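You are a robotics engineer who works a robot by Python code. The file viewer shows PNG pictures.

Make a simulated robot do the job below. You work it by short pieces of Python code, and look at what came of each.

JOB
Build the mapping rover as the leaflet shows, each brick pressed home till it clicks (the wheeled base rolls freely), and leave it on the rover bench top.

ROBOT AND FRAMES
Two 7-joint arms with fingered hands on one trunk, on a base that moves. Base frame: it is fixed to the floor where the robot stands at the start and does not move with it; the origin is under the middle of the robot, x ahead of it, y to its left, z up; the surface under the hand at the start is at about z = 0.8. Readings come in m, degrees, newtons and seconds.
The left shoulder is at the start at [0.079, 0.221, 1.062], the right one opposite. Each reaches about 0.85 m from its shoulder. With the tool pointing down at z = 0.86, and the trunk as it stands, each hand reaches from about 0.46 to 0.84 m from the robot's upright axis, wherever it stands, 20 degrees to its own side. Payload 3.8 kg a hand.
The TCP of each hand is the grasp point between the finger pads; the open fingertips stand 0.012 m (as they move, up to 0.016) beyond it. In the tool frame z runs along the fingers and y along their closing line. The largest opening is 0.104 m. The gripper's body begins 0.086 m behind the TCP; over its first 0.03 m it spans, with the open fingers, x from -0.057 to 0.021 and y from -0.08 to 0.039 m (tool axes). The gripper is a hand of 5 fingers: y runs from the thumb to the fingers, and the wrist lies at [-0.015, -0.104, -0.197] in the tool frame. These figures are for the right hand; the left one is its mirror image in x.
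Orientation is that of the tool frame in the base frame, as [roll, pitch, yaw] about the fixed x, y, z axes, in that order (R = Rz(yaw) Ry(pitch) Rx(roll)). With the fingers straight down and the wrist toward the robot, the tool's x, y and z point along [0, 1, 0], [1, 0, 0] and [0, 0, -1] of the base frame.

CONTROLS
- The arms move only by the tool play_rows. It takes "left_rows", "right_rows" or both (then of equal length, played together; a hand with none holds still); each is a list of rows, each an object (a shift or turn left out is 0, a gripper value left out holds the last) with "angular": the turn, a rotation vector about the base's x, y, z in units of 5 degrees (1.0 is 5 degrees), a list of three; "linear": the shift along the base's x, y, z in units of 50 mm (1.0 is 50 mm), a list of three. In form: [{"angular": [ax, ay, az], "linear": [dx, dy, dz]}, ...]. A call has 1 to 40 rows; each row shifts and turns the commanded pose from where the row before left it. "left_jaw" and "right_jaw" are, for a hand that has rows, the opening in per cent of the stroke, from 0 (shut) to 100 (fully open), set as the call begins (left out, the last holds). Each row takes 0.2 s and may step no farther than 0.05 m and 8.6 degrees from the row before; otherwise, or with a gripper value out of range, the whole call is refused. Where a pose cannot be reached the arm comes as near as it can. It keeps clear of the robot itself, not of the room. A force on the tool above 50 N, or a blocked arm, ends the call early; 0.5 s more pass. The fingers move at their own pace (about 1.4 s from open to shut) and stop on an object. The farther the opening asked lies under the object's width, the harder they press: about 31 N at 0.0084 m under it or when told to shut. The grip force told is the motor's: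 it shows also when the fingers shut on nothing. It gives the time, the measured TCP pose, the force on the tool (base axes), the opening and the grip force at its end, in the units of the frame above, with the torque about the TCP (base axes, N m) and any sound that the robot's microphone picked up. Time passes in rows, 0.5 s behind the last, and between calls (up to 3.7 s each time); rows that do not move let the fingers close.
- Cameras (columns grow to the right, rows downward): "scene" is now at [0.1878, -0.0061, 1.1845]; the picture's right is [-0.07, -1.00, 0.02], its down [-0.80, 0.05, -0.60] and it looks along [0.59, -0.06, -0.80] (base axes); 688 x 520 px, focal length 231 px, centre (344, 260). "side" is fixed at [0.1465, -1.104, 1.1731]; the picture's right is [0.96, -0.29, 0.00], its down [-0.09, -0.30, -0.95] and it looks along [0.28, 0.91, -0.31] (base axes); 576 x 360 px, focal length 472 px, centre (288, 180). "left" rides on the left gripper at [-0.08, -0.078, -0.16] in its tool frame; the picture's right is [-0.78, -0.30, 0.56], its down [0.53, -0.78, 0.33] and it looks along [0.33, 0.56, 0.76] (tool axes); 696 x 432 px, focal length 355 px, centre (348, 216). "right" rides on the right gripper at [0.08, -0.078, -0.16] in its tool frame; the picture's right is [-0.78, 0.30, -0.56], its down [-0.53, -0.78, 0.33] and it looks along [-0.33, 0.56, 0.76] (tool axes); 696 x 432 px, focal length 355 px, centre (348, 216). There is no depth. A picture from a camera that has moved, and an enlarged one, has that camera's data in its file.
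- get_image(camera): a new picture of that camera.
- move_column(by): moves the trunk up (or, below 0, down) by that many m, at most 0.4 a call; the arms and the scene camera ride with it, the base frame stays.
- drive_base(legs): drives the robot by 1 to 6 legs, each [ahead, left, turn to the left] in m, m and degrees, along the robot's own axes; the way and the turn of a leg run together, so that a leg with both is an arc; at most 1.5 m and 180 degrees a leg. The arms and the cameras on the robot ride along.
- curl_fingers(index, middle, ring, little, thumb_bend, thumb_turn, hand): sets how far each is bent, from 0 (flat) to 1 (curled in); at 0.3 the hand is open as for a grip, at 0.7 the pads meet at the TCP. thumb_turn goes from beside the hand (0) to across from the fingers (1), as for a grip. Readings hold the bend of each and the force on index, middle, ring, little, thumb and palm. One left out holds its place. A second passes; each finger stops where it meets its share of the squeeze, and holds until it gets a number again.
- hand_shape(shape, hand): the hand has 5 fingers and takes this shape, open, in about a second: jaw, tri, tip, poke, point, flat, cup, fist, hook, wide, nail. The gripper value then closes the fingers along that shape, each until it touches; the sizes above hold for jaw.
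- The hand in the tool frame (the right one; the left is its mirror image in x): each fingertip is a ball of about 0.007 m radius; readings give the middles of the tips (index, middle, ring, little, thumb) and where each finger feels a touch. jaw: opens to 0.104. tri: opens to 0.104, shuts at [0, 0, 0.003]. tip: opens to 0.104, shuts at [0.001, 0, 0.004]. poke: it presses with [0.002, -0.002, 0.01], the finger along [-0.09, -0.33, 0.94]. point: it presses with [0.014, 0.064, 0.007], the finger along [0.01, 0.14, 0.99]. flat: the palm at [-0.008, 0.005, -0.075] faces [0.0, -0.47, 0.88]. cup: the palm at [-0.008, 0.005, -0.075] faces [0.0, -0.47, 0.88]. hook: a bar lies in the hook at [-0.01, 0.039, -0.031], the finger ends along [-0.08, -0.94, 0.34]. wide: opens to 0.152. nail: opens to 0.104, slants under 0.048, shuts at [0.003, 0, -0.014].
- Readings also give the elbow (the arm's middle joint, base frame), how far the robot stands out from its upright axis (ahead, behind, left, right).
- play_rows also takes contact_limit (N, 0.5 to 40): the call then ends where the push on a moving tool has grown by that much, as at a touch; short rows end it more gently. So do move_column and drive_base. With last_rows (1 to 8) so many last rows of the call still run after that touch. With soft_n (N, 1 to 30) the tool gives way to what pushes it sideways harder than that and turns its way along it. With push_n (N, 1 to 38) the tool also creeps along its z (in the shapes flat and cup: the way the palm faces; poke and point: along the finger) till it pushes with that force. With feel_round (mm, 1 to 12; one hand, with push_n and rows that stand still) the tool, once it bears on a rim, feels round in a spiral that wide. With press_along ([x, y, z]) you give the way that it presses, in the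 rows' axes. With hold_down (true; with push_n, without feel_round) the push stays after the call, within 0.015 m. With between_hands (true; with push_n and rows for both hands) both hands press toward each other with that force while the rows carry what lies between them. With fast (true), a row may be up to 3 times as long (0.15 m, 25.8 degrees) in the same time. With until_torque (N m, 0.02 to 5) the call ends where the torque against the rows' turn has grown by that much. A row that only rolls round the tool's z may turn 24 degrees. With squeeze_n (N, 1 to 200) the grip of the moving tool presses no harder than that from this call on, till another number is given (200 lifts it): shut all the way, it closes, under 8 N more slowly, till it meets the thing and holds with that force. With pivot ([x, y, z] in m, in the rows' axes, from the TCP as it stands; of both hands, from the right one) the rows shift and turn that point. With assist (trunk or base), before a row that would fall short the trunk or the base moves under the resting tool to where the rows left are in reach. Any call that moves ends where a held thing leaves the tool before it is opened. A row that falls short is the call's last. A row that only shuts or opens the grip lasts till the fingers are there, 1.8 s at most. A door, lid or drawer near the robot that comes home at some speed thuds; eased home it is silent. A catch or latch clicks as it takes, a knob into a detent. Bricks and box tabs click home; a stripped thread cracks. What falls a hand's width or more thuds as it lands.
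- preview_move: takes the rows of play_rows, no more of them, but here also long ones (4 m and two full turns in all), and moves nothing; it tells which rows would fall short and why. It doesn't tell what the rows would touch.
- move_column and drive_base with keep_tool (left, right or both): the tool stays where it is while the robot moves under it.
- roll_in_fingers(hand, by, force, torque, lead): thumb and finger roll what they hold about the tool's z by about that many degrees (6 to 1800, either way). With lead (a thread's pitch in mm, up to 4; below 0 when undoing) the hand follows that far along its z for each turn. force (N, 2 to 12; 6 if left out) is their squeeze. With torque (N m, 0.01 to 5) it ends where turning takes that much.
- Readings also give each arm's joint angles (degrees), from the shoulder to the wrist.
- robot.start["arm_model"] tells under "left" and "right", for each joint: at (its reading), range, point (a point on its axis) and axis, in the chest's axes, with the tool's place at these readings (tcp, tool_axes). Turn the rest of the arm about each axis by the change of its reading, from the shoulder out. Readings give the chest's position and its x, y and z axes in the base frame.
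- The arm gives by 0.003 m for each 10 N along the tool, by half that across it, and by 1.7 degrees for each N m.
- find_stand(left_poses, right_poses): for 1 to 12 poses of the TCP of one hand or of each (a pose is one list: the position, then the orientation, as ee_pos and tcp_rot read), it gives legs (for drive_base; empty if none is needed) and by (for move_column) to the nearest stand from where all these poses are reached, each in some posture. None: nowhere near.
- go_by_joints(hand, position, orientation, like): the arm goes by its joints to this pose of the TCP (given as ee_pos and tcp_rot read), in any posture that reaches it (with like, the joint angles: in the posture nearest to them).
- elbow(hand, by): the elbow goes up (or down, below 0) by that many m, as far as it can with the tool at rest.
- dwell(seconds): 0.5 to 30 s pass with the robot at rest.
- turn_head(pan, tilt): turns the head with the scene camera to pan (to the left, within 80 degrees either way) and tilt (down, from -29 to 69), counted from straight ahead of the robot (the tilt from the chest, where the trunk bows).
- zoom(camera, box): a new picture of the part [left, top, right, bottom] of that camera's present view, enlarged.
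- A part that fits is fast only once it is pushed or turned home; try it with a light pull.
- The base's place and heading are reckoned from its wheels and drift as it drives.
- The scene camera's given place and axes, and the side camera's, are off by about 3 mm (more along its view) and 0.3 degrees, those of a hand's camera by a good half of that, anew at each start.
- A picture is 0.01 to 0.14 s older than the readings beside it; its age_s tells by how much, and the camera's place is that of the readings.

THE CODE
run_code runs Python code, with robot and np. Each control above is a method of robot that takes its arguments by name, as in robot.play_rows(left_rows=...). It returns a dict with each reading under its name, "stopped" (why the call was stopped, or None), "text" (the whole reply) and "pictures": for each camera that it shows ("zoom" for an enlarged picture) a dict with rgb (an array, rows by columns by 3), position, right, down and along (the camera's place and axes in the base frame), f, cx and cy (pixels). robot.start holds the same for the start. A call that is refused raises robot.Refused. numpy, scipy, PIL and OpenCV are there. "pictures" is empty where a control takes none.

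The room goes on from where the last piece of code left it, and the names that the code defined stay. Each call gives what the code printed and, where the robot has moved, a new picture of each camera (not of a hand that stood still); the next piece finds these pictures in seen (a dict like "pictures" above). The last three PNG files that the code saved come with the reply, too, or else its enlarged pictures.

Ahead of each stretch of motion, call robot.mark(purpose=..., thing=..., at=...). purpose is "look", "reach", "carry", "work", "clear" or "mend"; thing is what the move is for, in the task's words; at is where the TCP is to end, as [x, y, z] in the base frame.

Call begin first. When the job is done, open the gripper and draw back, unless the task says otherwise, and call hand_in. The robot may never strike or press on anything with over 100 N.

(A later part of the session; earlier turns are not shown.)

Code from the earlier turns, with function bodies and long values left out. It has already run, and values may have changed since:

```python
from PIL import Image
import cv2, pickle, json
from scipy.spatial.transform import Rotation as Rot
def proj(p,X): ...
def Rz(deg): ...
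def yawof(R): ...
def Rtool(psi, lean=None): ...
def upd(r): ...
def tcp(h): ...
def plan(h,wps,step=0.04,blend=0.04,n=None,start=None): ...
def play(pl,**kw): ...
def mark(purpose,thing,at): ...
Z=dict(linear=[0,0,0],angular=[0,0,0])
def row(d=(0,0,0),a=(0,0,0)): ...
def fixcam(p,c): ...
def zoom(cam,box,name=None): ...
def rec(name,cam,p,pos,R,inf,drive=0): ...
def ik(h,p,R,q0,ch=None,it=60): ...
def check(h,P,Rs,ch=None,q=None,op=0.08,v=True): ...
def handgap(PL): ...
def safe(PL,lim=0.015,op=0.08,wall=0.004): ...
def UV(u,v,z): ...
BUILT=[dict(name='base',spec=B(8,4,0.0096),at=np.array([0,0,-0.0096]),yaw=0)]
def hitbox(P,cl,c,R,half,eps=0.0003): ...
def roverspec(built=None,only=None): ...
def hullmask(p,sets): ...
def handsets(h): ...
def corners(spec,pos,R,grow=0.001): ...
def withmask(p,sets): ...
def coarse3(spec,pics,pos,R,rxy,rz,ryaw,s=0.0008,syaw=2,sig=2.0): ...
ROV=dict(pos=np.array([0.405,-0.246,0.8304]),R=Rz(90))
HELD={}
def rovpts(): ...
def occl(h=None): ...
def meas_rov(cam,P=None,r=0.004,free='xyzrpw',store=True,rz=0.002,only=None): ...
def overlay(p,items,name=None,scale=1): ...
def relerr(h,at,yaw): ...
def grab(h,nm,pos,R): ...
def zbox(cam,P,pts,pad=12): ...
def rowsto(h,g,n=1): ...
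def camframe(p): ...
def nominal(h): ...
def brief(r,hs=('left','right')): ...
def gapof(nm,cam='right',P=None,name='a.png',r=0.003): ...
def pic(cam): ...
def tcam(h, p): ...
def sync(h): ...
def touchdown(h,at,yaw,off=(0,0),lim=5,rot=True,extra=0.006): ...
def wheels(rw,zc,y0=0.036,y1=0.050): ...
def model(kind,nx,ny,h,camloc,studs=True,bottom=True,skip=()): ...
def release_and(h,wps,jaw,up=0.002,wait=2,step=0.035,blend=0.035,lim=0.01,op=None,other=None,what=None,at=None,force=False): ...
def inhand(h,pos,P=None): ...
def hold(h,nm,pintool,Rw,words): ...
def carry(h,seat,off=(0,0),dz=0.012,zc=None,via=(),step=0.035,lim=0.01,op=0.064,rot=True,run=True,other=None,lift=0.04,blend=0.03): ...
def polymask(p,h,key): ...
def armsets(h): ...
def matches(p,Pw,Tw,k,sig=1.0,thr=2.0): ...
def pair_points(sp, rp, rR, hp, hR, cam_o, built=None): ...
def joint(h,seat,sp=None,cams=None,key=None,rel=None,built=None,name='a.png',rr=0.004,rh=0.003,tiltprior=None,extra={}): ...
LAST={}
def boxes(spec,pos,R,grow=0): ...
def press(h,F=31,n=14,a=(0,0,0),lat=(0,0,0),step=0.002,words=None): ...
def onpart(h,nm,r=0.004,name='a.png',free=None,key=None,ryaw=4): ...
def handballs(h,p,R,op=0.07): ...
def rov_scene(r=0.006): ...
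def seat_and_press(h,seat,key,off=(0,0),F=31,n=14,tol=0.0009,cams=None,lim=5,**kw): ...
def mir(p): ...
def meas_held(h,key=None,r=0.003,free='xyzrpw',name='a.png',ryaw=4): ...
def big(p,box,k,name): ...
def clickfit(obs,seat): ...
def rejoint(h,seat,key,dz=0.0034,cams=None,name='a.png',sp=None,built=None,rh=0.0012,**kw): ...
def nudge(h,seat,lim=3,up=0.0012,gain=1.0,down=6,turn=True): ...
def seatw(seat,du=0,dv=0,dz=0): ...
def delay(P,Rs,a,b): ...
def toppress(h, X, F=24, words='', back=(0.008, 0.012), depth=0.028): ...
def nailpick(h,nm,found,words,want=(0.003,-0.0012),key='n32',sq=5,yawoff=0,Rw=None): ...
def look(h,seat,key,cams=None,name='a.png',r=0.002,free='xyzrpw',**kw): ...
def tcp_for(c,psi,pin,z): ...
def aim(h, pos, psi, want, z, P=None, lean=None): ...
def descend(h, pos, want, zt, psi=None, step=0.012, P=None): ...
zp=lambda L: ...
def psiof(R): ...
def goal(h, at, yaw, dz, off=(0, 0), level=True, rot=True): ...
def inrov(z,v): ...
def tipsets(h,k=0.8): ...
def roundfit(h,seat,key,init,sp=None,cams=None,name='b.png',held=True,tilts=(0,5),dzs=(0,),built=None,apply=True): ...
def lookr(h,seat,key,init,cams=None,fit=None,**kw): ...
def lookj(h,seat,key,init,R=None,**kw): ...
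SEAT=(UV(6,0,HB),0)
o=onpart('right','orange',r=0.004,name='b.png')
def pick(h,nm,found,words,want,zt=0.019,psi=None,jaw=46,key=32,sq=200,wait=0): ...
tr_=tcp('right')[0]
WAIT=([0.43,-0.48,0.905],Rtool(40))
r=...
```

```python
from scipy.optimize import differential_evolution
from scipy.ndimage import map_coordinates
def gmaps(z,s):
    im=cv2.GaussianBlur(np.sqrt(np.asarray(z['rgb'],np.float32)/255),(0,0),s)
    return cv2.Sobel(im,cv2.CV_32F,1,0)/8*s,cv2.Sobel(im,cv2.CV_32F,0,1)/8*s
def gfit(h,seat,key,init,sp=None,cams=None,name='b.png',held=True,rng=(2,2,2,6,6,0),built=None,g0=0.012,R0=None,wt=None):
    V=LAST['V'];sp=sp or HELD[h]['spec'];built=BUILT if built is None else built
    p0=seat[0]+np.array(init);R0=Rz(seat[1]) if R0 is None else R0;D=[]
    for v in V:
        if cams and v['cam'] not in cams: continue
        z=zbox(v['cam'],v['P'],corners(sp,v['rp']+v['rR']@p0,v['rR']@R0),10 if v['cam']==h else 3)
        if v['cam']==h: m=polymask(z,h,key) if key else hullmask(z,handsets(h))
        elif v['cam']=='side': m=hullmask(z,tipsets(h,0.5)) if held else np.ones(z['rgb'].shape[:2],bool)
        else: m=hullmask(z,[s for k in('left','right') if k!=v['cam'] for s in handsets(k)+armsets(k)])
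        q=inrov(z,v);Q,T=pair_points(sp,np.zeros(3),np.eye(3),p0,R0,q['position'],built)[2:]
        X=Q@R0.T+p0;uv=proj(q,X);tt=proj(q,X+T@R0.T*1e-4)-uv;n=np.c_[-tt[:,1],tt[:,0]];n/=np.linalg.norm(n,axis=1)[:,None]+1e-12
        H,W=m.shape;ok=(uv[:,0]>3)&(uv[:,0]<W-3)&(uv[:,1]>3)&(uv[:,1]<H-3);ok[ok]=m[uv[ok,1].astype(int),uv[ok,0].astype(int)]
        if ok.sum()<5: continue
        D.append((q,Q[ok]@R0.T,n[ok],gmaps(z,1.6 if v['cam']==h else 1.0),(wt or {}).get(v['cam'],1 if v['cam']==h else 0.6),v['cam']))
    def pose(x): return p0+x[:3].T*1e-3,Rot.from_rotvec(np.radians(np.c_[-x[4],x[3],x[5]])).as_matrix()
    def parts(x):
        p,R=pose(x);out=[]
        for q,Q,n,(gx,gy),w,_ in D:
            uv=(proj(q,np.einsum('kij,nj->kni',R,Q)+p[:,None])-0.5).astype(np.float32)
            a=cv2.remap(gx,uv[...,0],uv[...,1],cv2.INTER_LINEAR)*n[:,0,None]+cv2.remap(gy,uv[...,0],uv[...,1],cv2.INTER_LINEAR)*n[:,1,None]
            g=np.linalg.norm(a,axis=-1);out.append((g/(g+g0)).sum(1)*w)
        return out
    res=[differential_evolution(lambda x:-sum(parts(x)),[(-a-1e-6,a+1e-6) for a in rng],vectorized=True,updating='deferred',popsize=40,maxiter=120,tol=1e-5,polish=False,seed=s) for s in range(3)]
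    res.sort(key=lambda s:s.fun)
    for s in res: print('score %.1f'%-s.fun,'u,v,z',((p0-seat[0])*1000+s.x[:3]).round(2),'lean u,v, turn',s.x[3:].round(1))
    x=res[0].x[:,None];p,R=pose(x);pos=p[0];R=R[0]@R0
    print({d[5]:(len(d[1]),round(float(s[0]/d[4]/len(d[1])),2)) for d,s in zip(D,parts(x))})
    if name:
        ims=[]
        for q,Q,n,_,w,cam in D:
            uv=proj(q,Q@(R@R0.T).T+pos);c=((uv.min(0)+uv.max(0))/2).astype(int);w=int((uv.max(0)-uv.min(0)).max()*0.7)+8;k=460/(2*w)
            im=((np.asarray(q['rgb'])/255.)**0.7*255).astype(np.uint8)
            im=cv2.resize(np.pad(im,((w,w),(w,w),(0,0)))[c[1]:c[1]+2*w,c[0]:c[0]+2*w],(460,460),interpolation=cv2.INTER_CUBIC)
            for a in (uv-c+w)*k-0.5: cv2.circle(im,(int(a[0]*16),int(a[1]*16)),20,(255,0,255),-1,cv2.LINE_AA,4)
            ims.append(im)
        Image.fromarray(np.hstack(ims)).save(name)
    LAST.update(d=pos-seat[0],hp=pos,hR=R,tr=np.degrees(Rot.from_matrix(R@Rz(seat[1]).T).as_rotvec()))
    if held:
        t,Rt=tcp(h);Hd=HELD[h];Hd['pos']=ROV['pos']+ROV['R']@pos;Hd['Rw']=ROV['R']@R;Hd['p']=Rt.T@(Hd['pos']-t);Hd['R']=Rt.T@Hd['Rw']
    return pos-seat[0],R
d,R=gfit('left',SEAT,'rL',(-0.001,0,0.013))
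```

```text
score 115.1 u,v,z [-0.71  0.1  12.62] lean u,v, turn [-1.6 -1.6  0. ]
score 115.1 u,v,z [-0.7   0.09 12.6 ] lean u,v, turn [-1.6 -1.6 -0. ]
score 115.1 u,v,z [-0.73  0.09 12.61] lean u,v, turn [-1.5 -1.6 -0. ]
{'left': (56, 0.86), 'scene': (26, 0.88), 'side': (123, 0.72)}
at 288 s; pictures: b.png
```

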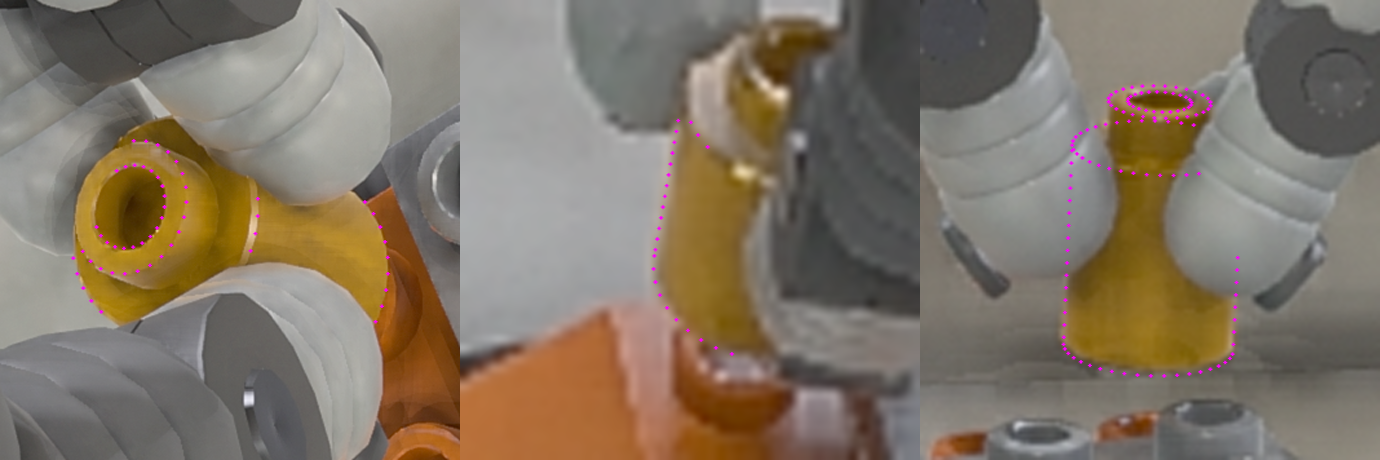

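```python
ROV['R']=Rz(yawof(ROV['R']));HELD['left'].update(psi=16,level=True)
g=goal('left',*SEAT,0.0075,(0.0006,0));mark('work','amber round brick',goal('left',*SEAT,0)[0]);t,Rt=tcp('left')
r=play(dict(left=plan('left',[(g[0]+[0,0,0.004],g[1]),g],0.005,0.001,n=6)),contact_limit=3);brief(r,['left']);HELD['left']['level']=False
def lookg(h,seat,key,init,cams=None,**kw):
    s_=dict(HELD[h]) if h in HELD else None;sp=kw.get('sp')
    joint(h,seat,key=key,cams=cams,rel=(seat[0]+np.array(init),Rz(seat[1])),rh=0,name='a.png',sp=sp)
    if s_: HELD[h].update(s_)
    return gfit(h,seat,key,init,held=sp is None,**kw)
d,R=lookg('left',SEAT,'rL',(0.0006,0,0.0075))
```

```text
t 289.4 stopped: None
  left [0.4344, -0.2309, 0.8765] [178.1, 1.5, 105.9] F [0.2, 0.1, 0.6] T [0.01, -0.01, -0.01] open 0.0054 grip 10.2 [2.9, 8.9, 0.0, 0.0, 9.2, 0.1] q [69.5, 1.9, -85.4, 86.9, 25.3, -96.2, 97.1] touch [[-0.0055, 0.003, 0.0044], [0.0072, 0.0056, 0.0034], None, None, [0.0005, -0.0072, 0.0035]]
part - seat (u,v,z mm) [-1.17  1.05  7.84] turn [ 1.55 -1.72] sd [0.13 0.15 0.18 0.42 0.31 0.1 ] {('left', 'rover'): 1249, ('left', 'part'): 37, ('scene', 'rover'): 960, ('scene', 'part'): 0, ('side', 'rover'): 857, ('side', 'part'): 13}
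   rover in left [ 0.4104 -0.2703  0.8326] 91.71 [0.33 0.21]
   rover in scene [ 0.4125 -0.2731  0.8293] 91.79 [ 0.02 -0.  ]
   rover in side [ 0.4144 -0.2667  0.8287] 91.54 [0.01 0.01]
   in tool [ 0.4 -2.9 16.8]
score 101.0 u,v,z [1.72 0.39 7.03] lean u,v, turn [-0.1  1.5  0. ]
score 101.0 u,v,z [1.72 0.42 7.05] lean u,v, turn [-0.1  1.5  0. ]
score 101.0 u,v,z [1.72 0.4  7.04] lean u,v, turn [-0.1  1.5  0. ]
{'left': (55, 0.86), 'scene': (7, 0.72), 'side': (121, 0.7)}
at 289 s; pictures: scene, left, side, a.png, b.png
```

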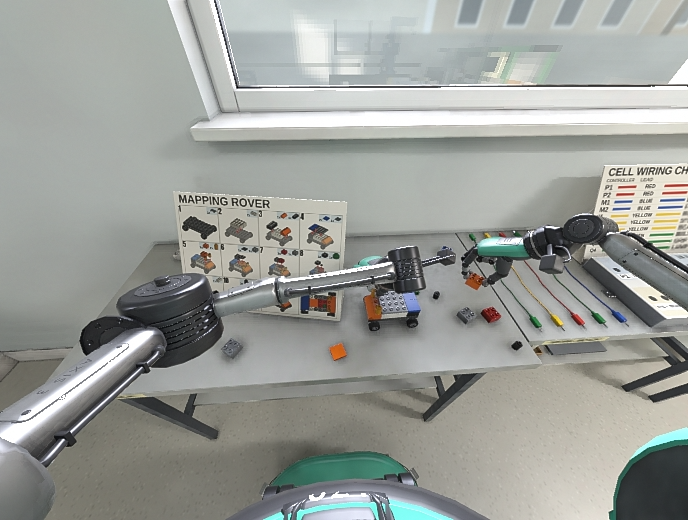

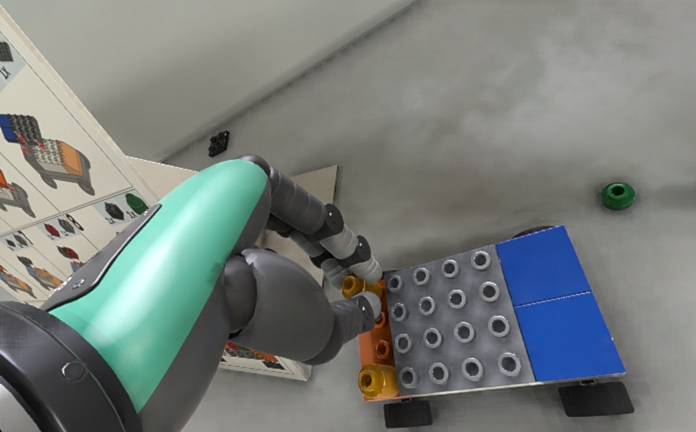

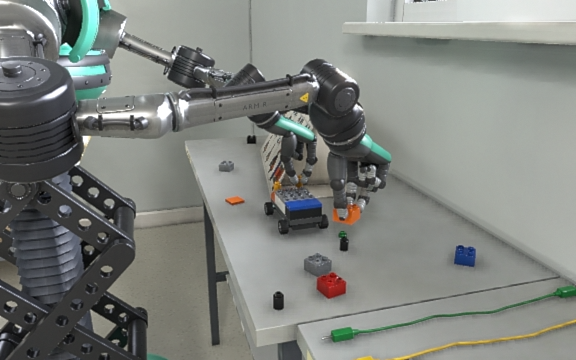

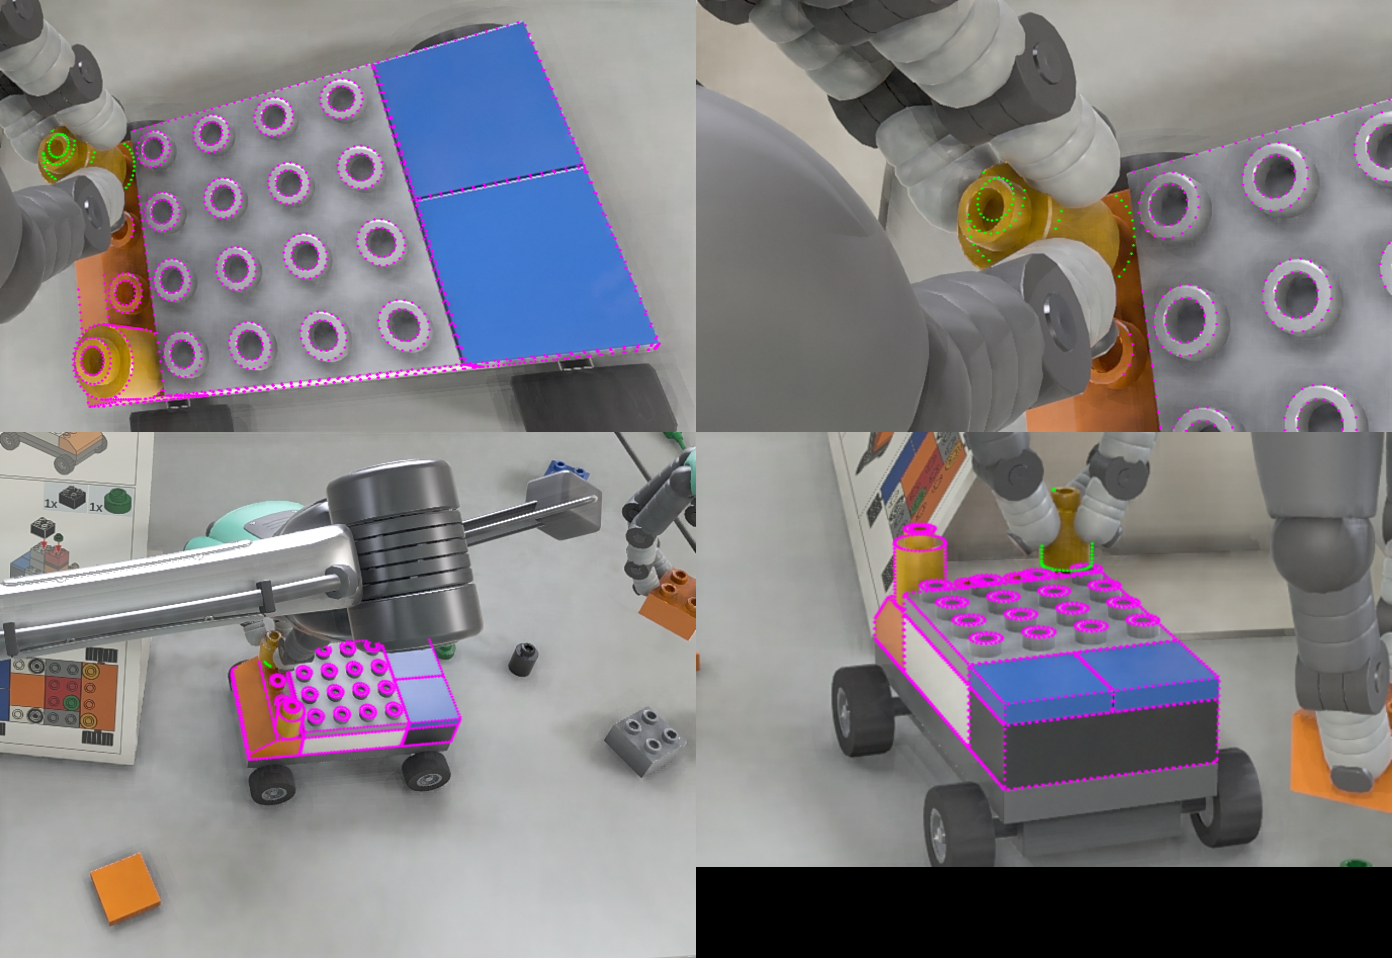

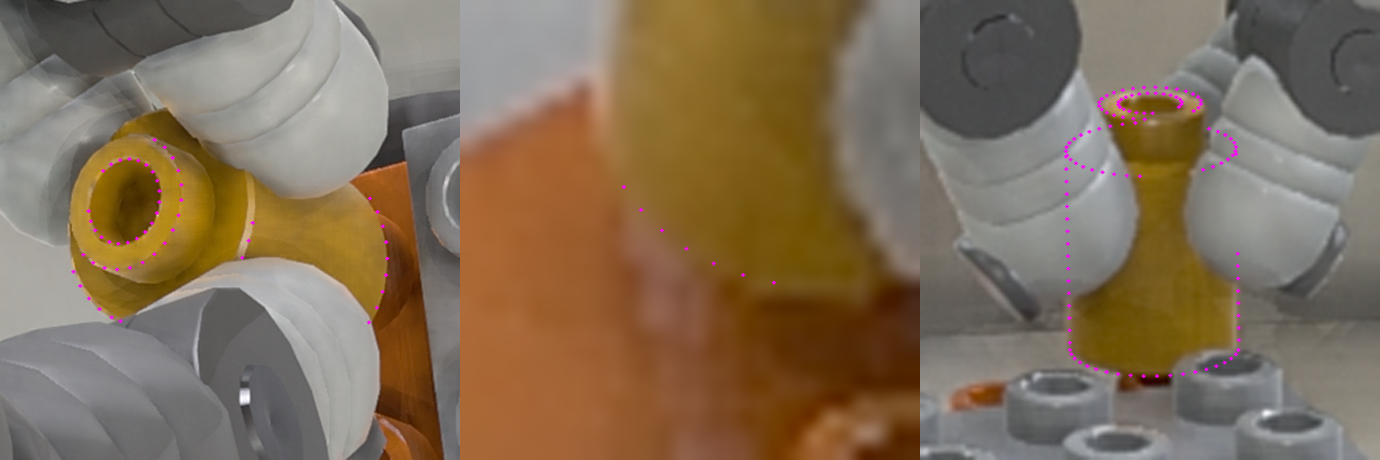

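```python
U=ROV['R'][:,0];Vv=ROV['R'][:,1];dd=-(U*0.0015+Vv*0.0004)
mark('work','amber round brick',tcp('left')[0]+dd-[0,0,0.004])
r=upd(robot.play_rows(left_rows=[row(dd*0.4+[0,0,-0.001]),row(dd*0.6+[0,0,-0.0004]),Z]+[row([0,0,-0.001])]*7,contact_limit=3));brief(r,['left'])
d,R=lookg('left',SEAT,'rL',(0.0002,0,0.0038))
```

```text
t 291.6 stopped: stopped in row 8 (left hand): the force on the tool changed by as much as was asked; the commanded pose now lies on the row's line, as far along as the tool got
  left [0.4354, -0.2322, 0.8746] [178.1, 1.5, 105.9] F [-0.1, 0.2, 1.1] T [0.0, -0.01, -0.01] open 0.0067 grip 13.4 [4.5, 10.5, 0.0, 0.1, 12.6, 0.1] q [69.2, 1.6, -85.5, 86.2, 25.0, -95.8, 97.1] touch [[-0.006, 0.0023, 0.0028], [0.0077, 0.0074, 0.0043], None, None, [0.0007, -0.0079, 0.0033]]
part - seat (u,v,z mm) [ 1.   -0.09  4.6 ] turn [-1.63  2.87] sd [0.15 0.17 0.27 0.38 0.28 0.1 ] {('left', 'rover'): 1228, ('left', 'part'): 48, ('scene', 'rover'): 921, ('scene', 'part'): 5, ('side', 'rover'): 866, ('side', 'part'): 5}
   rover in left [ 0.4111 -0.2717  0.8326] 91.77 [-0.38  0.18]
   rover in scene [ 0.4129 -0.2735  0.8289] 91.81 [ 0.07 -0.03]
   rover in side [ 0.4143 -0.2676  0.8288] 91.53 [-0.01 -0.01]
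   in tool [ 3.2 -1.4 16.9]
score 85.2 u,v,z [ 0.93 -0.15  3.97] lean u,v, turn [ 2.4 -0.3 -0. ]
score 85.2 u,v,z [ 0.93 -0.15  3.97] lean u,v, turn [ 2.4 -0.3  0. ]
score 85.2 u,v,z [ 0.98 -0.15  3.96] lean u,v, turn [ 2.3 -0.2 -0. ]
{'left': (58, 0.86), 'scene': (9, 0.71), 'side': (83, 0.63)}
at 292 s; pictures: scene, left, side, a.png, b.png
```

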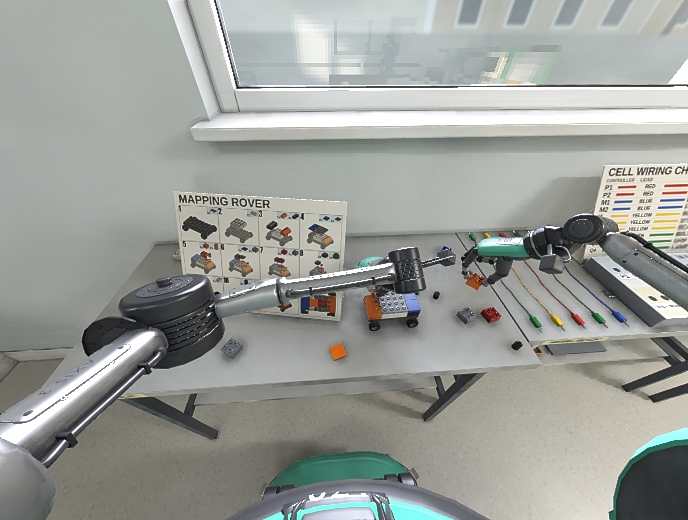

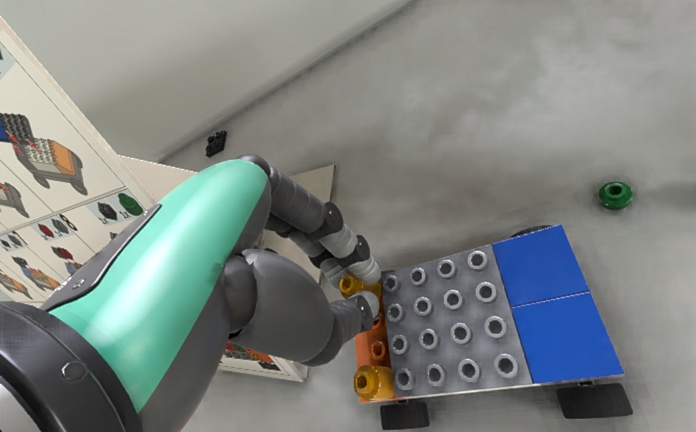

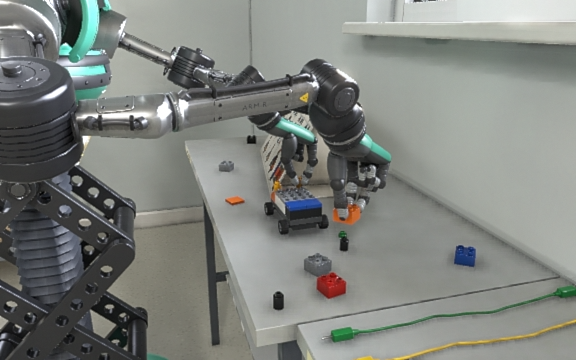

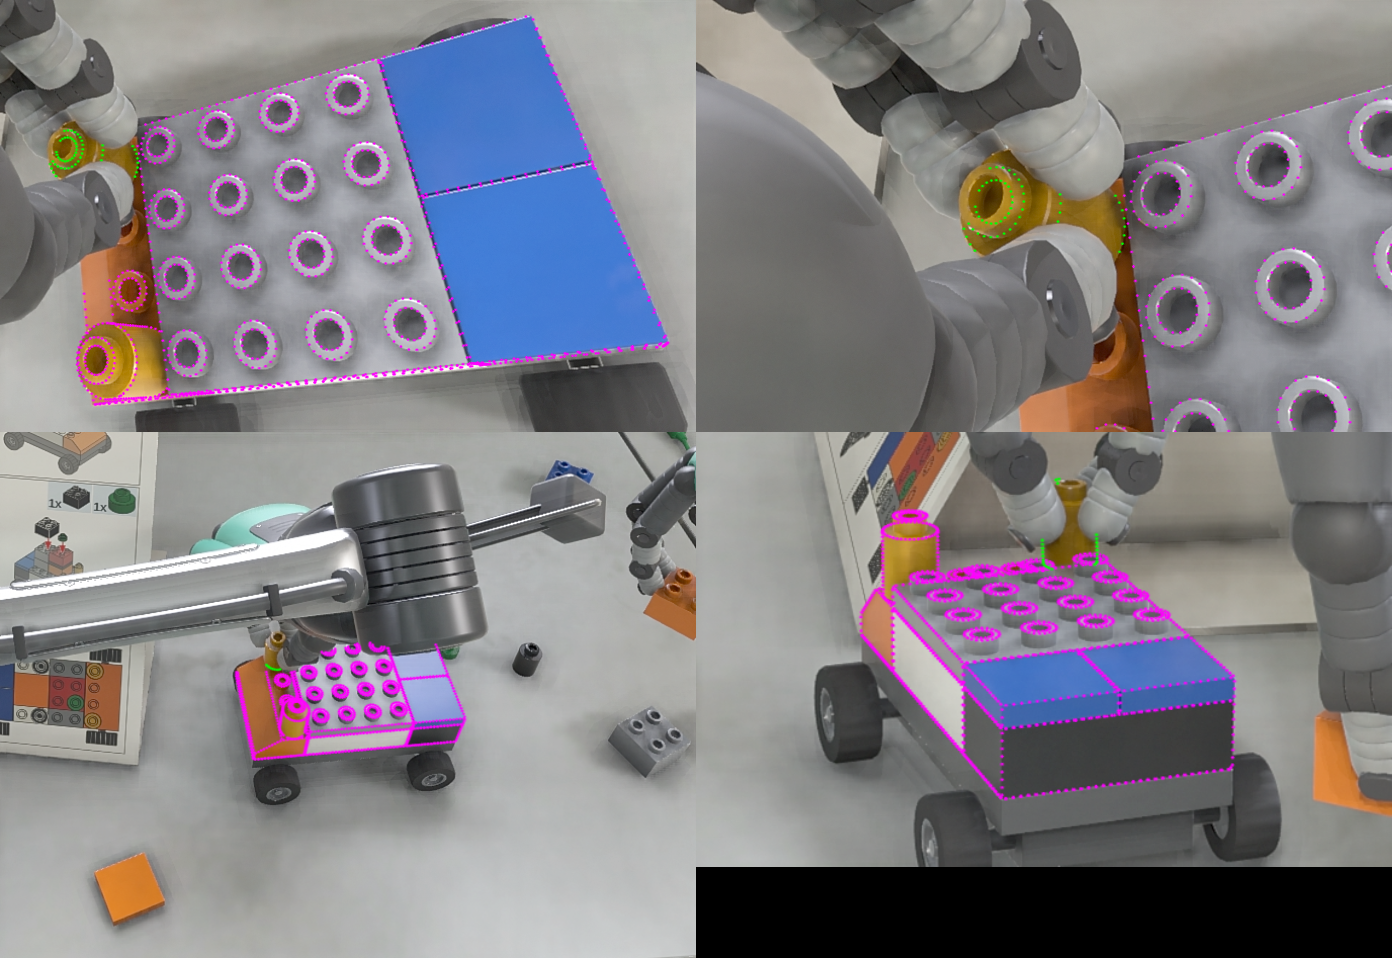

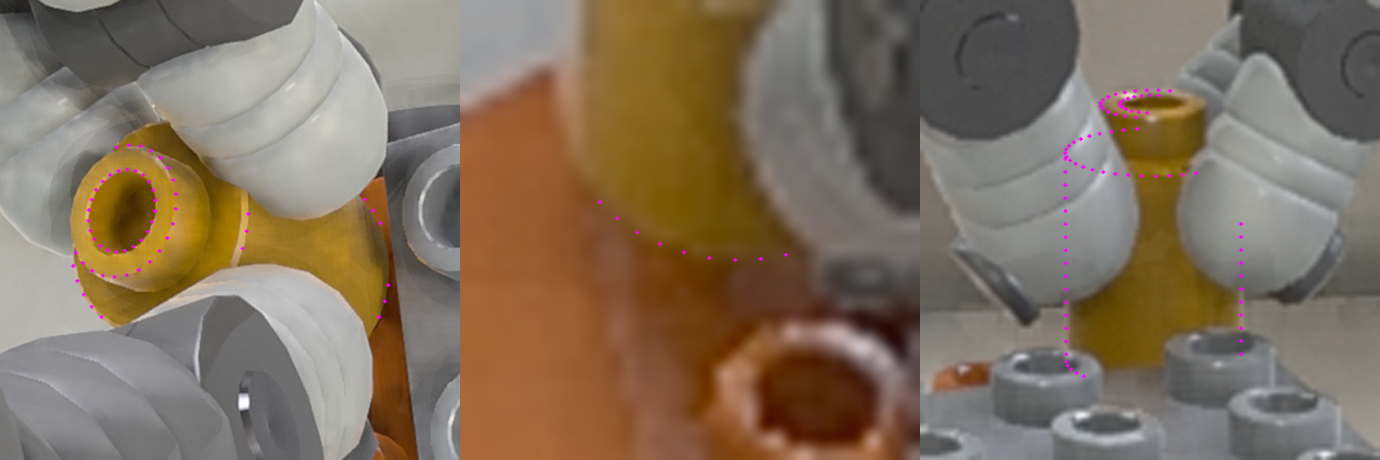

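```python
dd=-(U*0.0011)
mark('work','amber round brick',tcp('left')[0]+dd-[0,0,0.001])
r=upd(robot.play_rows(left_rows=[row([0,0,0.001]),row(dd+[0,0,0.0002]),Z]+[row([0,0,-0.001])]*7,contact_limit=3));brief(r,['left'])
d,R=lookg('left',SEAT,'rL',(0.0002,0,0.0033))
```

```text
t 294.0 stopped: stopped in row 9 (left hand): the force on the tool changed by as much as was asked; the commanded pose now lies on the row's line, as far along as the tool got
  left [0.4347, -0.233, 0.8729] [178.1, 1.5, 105.9] F [-0.7, -0.6, 1.4] T [0.01, -0.01, -0.03] open 0.0055 grip 14.4 [5.2, 13.0, 0.0, 0.1, 13.7, 0.0] q [69.0, 1.2, -85.5, 85.6, 24.8, -95.7, 97.0] touch [[-0.0056, 0.0016, 0.0041], [0.0057, 0.0078, 0.0034], None, None, [0.0001, -0.008, 0.0024]]
part - seat (u,v,z mm) [ 1.01 -0.84  1.16] turn [1.38 0.04] sd [0.32 0.25 0.53 0.47 0.35 0.1 ] {('left', 'rover'): 1269, ('left', 'part'): 76, ('scene', 'rover'): 908, ('scene', 'part'): 1, ('side', 'rover'): 849, ('side', 'part'): 2}
   rover in left [ 0.4099 -0.2727  0.8328] 91.71 [0.29 0.3 ]
   rover in scene [ 0.4125 -0.2751  0.8294] 91.77 [ 0.09 -0.05]
   rover in side [ 0.4143 -0.2694  0.8289] 91.44 [-0.07  0.02]
   in tool [ 3.2 -1.2 19.3]
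score 84.0 u,v,z [ 0.42 -0.52  2.65] lean u,v, turn [ 0.8  0.3 -0. ]
score 84.0 u,v,z [ 0.41 -0.5   2.66] lean u,v, turn [0.8 0.3 0. ]
score 84.0 u,v,z [ 0.41 -0.51  2.67] lean u,v, turn [ 0.8  0.3 -0. ]
{'left': (50, 0.84), 'scene': (7, 0.76), 'side': (99, 0.65)}
at 294 s; pictures: scene, side, a.png, b.png
```

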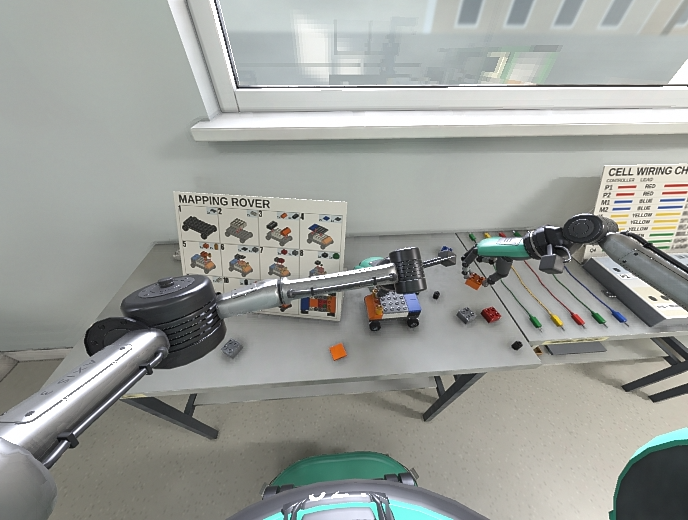

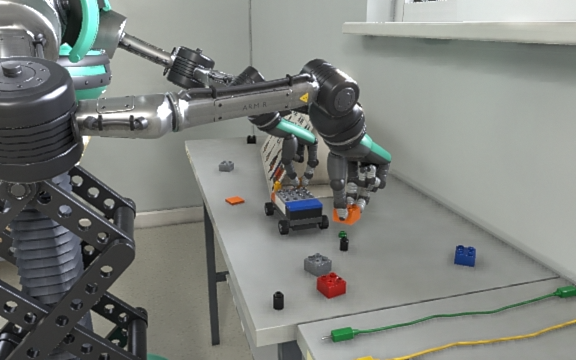

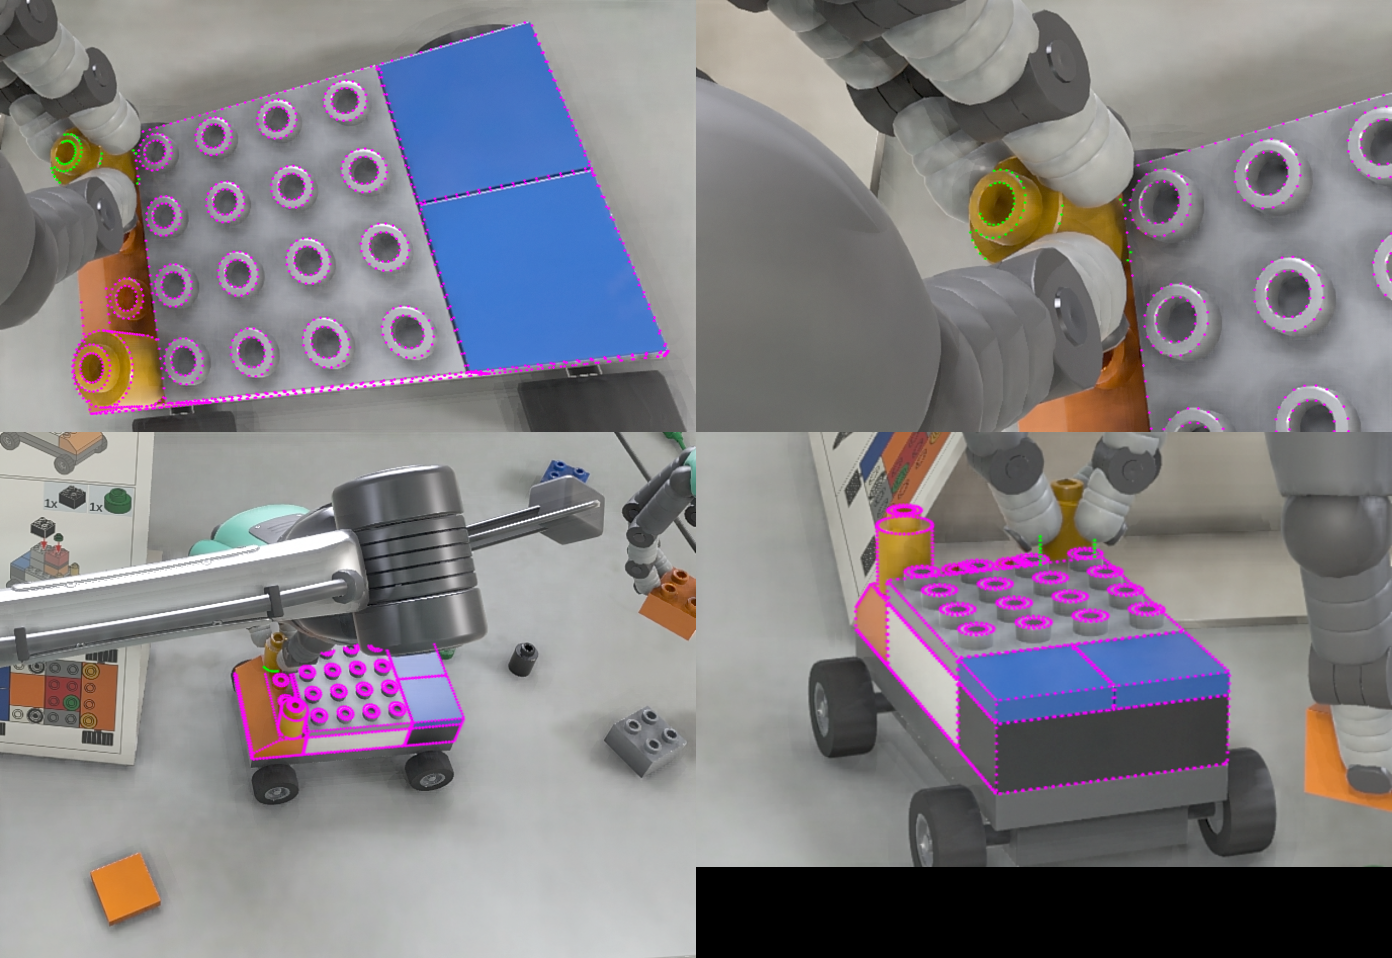

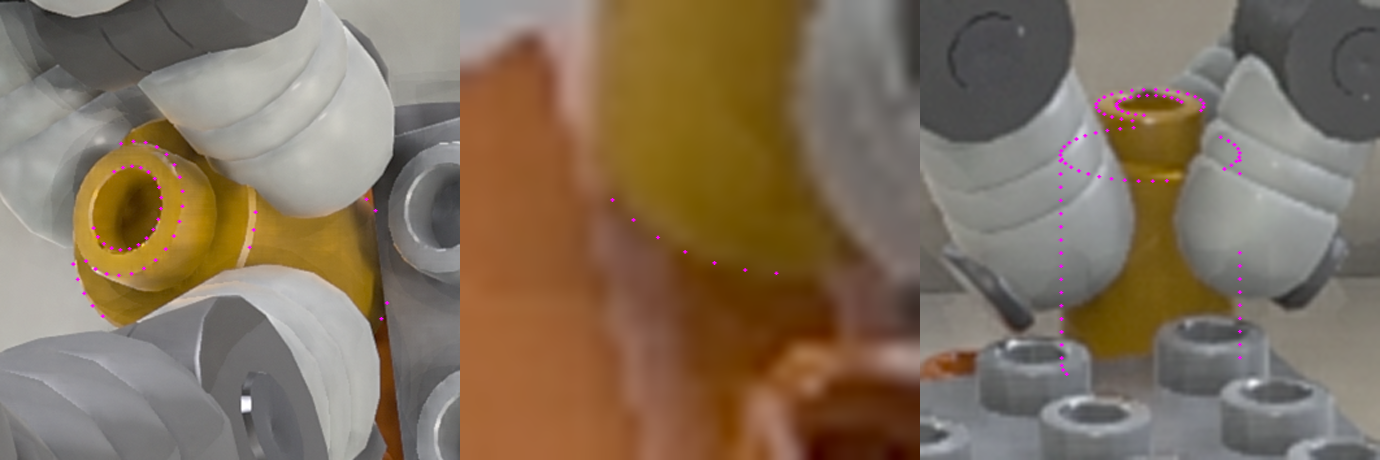

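```python
r=press('left',F=16,n=9,step=0.0015,lat=Vv*0.0005);d,R=lookg('left',SEAT,'rL',(0,0,0.0005))
```

```text
t 296.4 stopped: stopped in row 9 (left hand): the force on the tool changed by as much as was asked; the commanded pose now lies on the row's line, as far along as the tool got
  left [0.4354, -0.2346, 0.8709] [178.1, 1.8, 105.7] F [-0.6, 0.2, 2.1] T [0.06, 0.0, -0.01] open 0.0054 grip 14.3 [6.6, 9.9, 0.1, 0.1, 12.2, 0.1] q [68.5, 1.2, -85.3, 85.5, 24.2, -95.3, 96.8] touch [[-0.0045, 0.001, 0.0036], [0.008, 0.0066, 0.0033], None, None, [0.0006, -0.0076, 0.0028]]
part - seat (u,v,z mm) [  4.68  -3.88 -11.42] turn [-1.02 -3.58] sd [0.37 0.43 0.26 1.08 1.03 0.1 ] {('left', 'rover'): 1250, ('left', 'part'): 19, ('scene', 'rover'): 860, ('scene', 'part'): 0, ('side', 'rover'): 860, ('side', 'part'): 6}
   rover in left [ 0.4085 -0.2711  0.8331] 91.76 [0.2  0.27]
   rover in scene [ 0.4127 -0.2739  0.8292] 91.75 [ 0.15 -0.01]
   rover in side [ 0.4144 -0.2681  0.8289] 91.45 [-0.06  0.04]
   in tool [ 8.6  2.9 29. ]
score 75.7 u,v,z [-0.35 -0.76  0.2 ] lean u,v, turn [ 2.3  0.6 -0. ]
score 75.7 u,v,z [-0.37 -0.75  0.21] lean u,v, turn [ 2.4  0.6 -0. ]
score 75.7 u,v,z [-0.39 -0.69  0.21] lean u,v, turn [2.4 0.4 0. ]
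{'left': (45, 0.85), 'scene': (9, 0.67), 'side': (85, 0.66)}
at 297 s; pictures: scene, side, a.png, b.png
```

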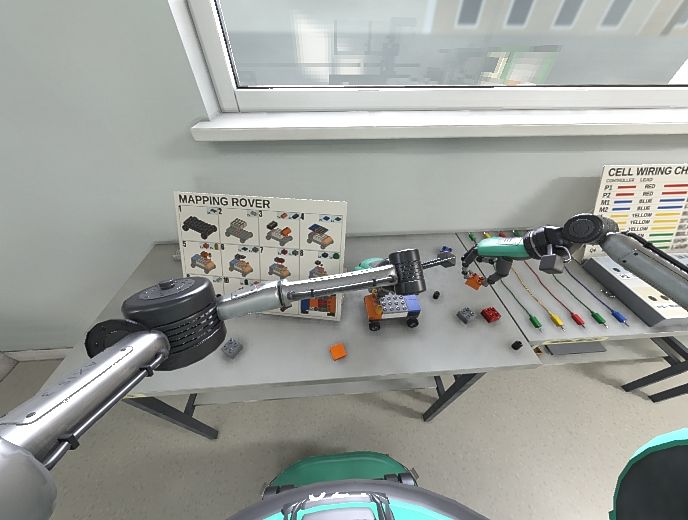

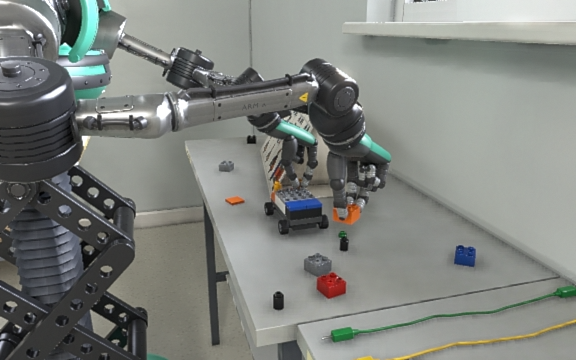

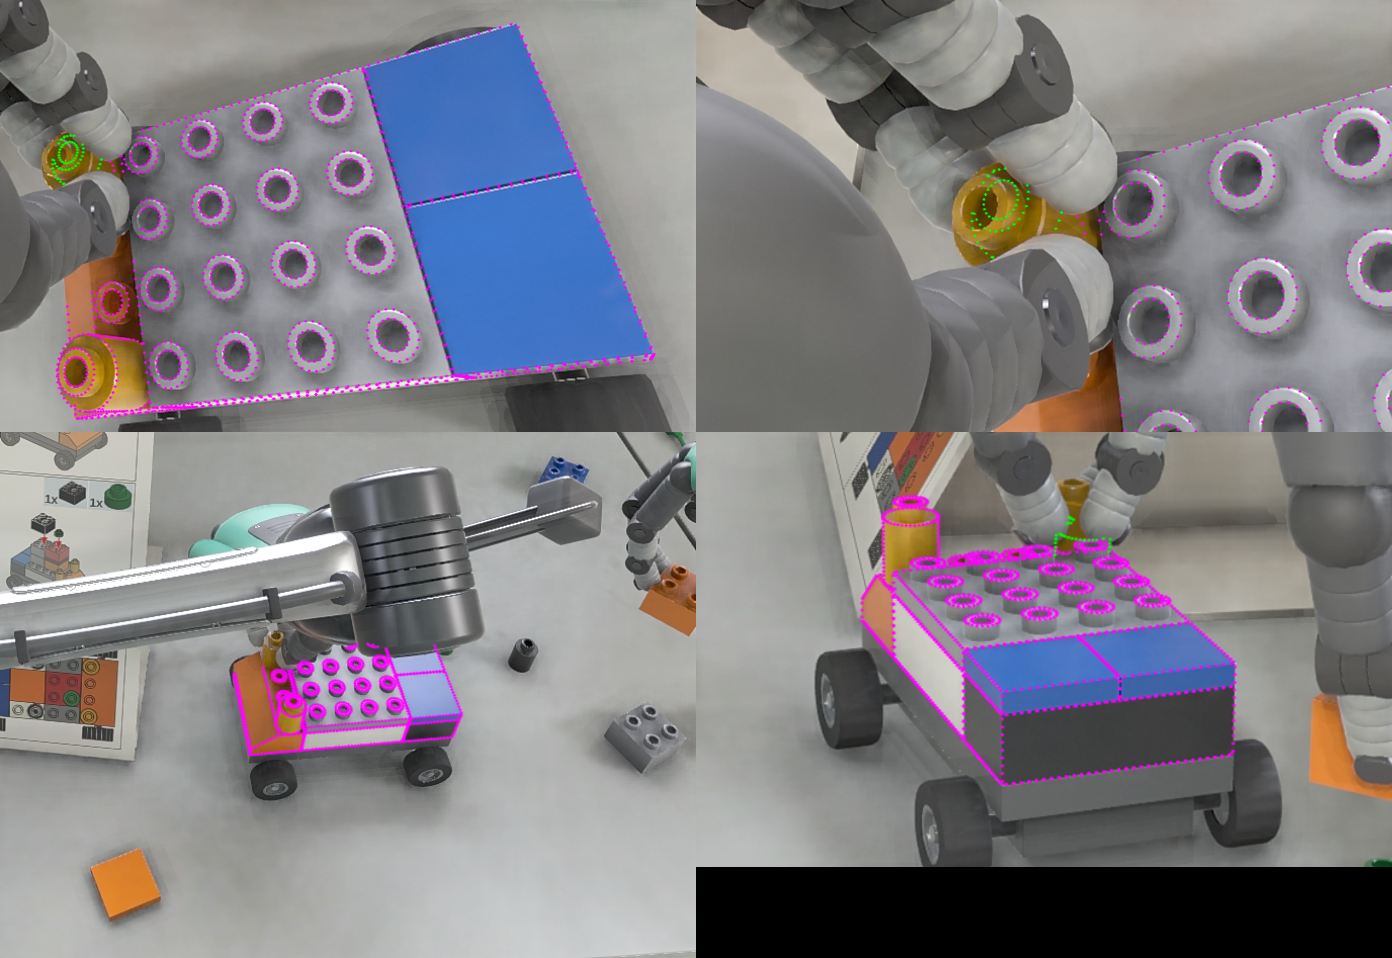

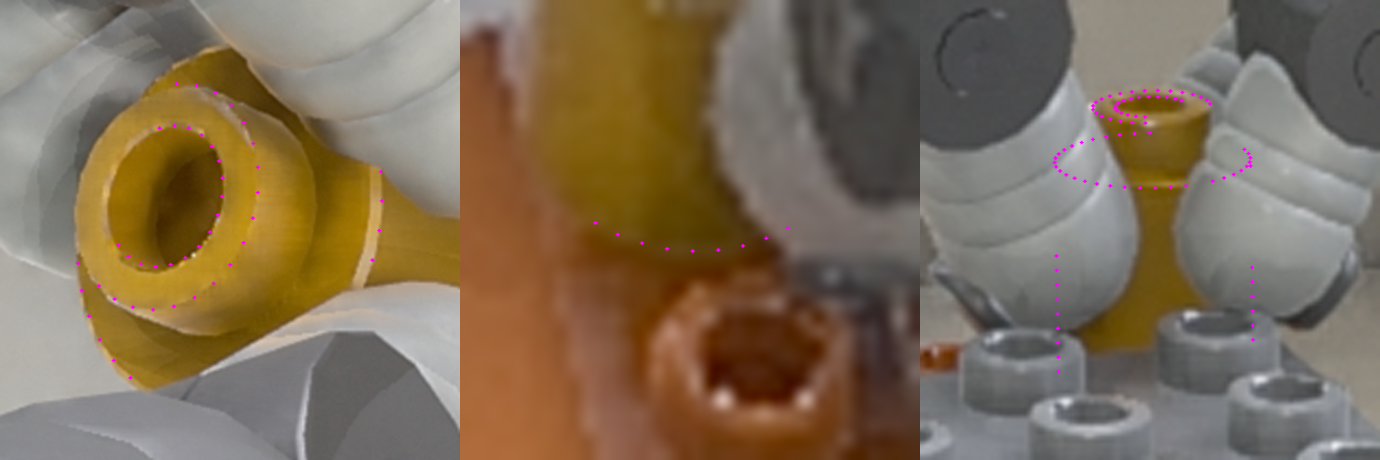

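```python
r=press('left',F=25,n=9,step=0.002,lat=Vv*0.0008);d,R=lookg('left',SEAT,'rL',(0,0,0.0003))
```

```text
t 299.0 stopped: stopped in row 9 (left hand): the force on the tool changed by as much as was asked; the commanded pose now lies on the row's line, as far along as the tool got
  left [0.436, -0.2378, 0.8691] [177.8, 2.6, 105.6] F [0.1, -0.3, 4.2] T [0.02, -0.04, 0.03] open 0.0074 grip 13.8 [5.5, 9.7, 0.1, 0.0, 12.6, 0.1] q [67.9, 1.2, -85.0, 85.6, 23.3, -94.7, 96.9] touch [[-0.0051, 0.0022, 0.0033], [0.0064, 0.0068, 0.0039], None, None, [0.0006, -0.0073, 0.0021]]
  + heard : click, pop
part - seat (u,v,z mm) [-1.4   6.25  7.87] turn [-3.   -0.96] sd [0.35 0.3  0.2  0.6  0.69 0.1 ] {('left', 'rover'): 1244, ('left', 'part'): 32, ('scene', 'rover'): 833, ('scene', 'part'): 1, ('side', 'rover'): 833, ('side', 'part'): 5}
   rover in left [ 0.4107 -0.2742  0.8332] 91.59 [0.16 0.16]
   rover in scene [ 0.4132 -0.2776  0.8287] 91.62 [ 0.11 -0.03]
   rover in side [ 0.4147 -0.2715  0.8287] 91.3 [-0.01  0.04]
   in tool [ 3.7 -7.9  8.7]
score 79.2 u,v,z [-0.87 -0.69  0.76] lean u,v, turn [ 4.  -0.1  0. ]
score 79.2 u,v,z [-0.92 -0.62  0.77] lean u,v, turn [ 4.1 -0.3 -0. ]
score 79.2 u,v,z [-0.9  -0.66  0.76] lean u,v, turn [ 4.1 -0.2  0. ]
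{'left': (43, 0.85), 'scene': (6, 0.71), 'side': (96, 0.7)}
at 299 s; pictures: scene, side, a.png, b.png
```

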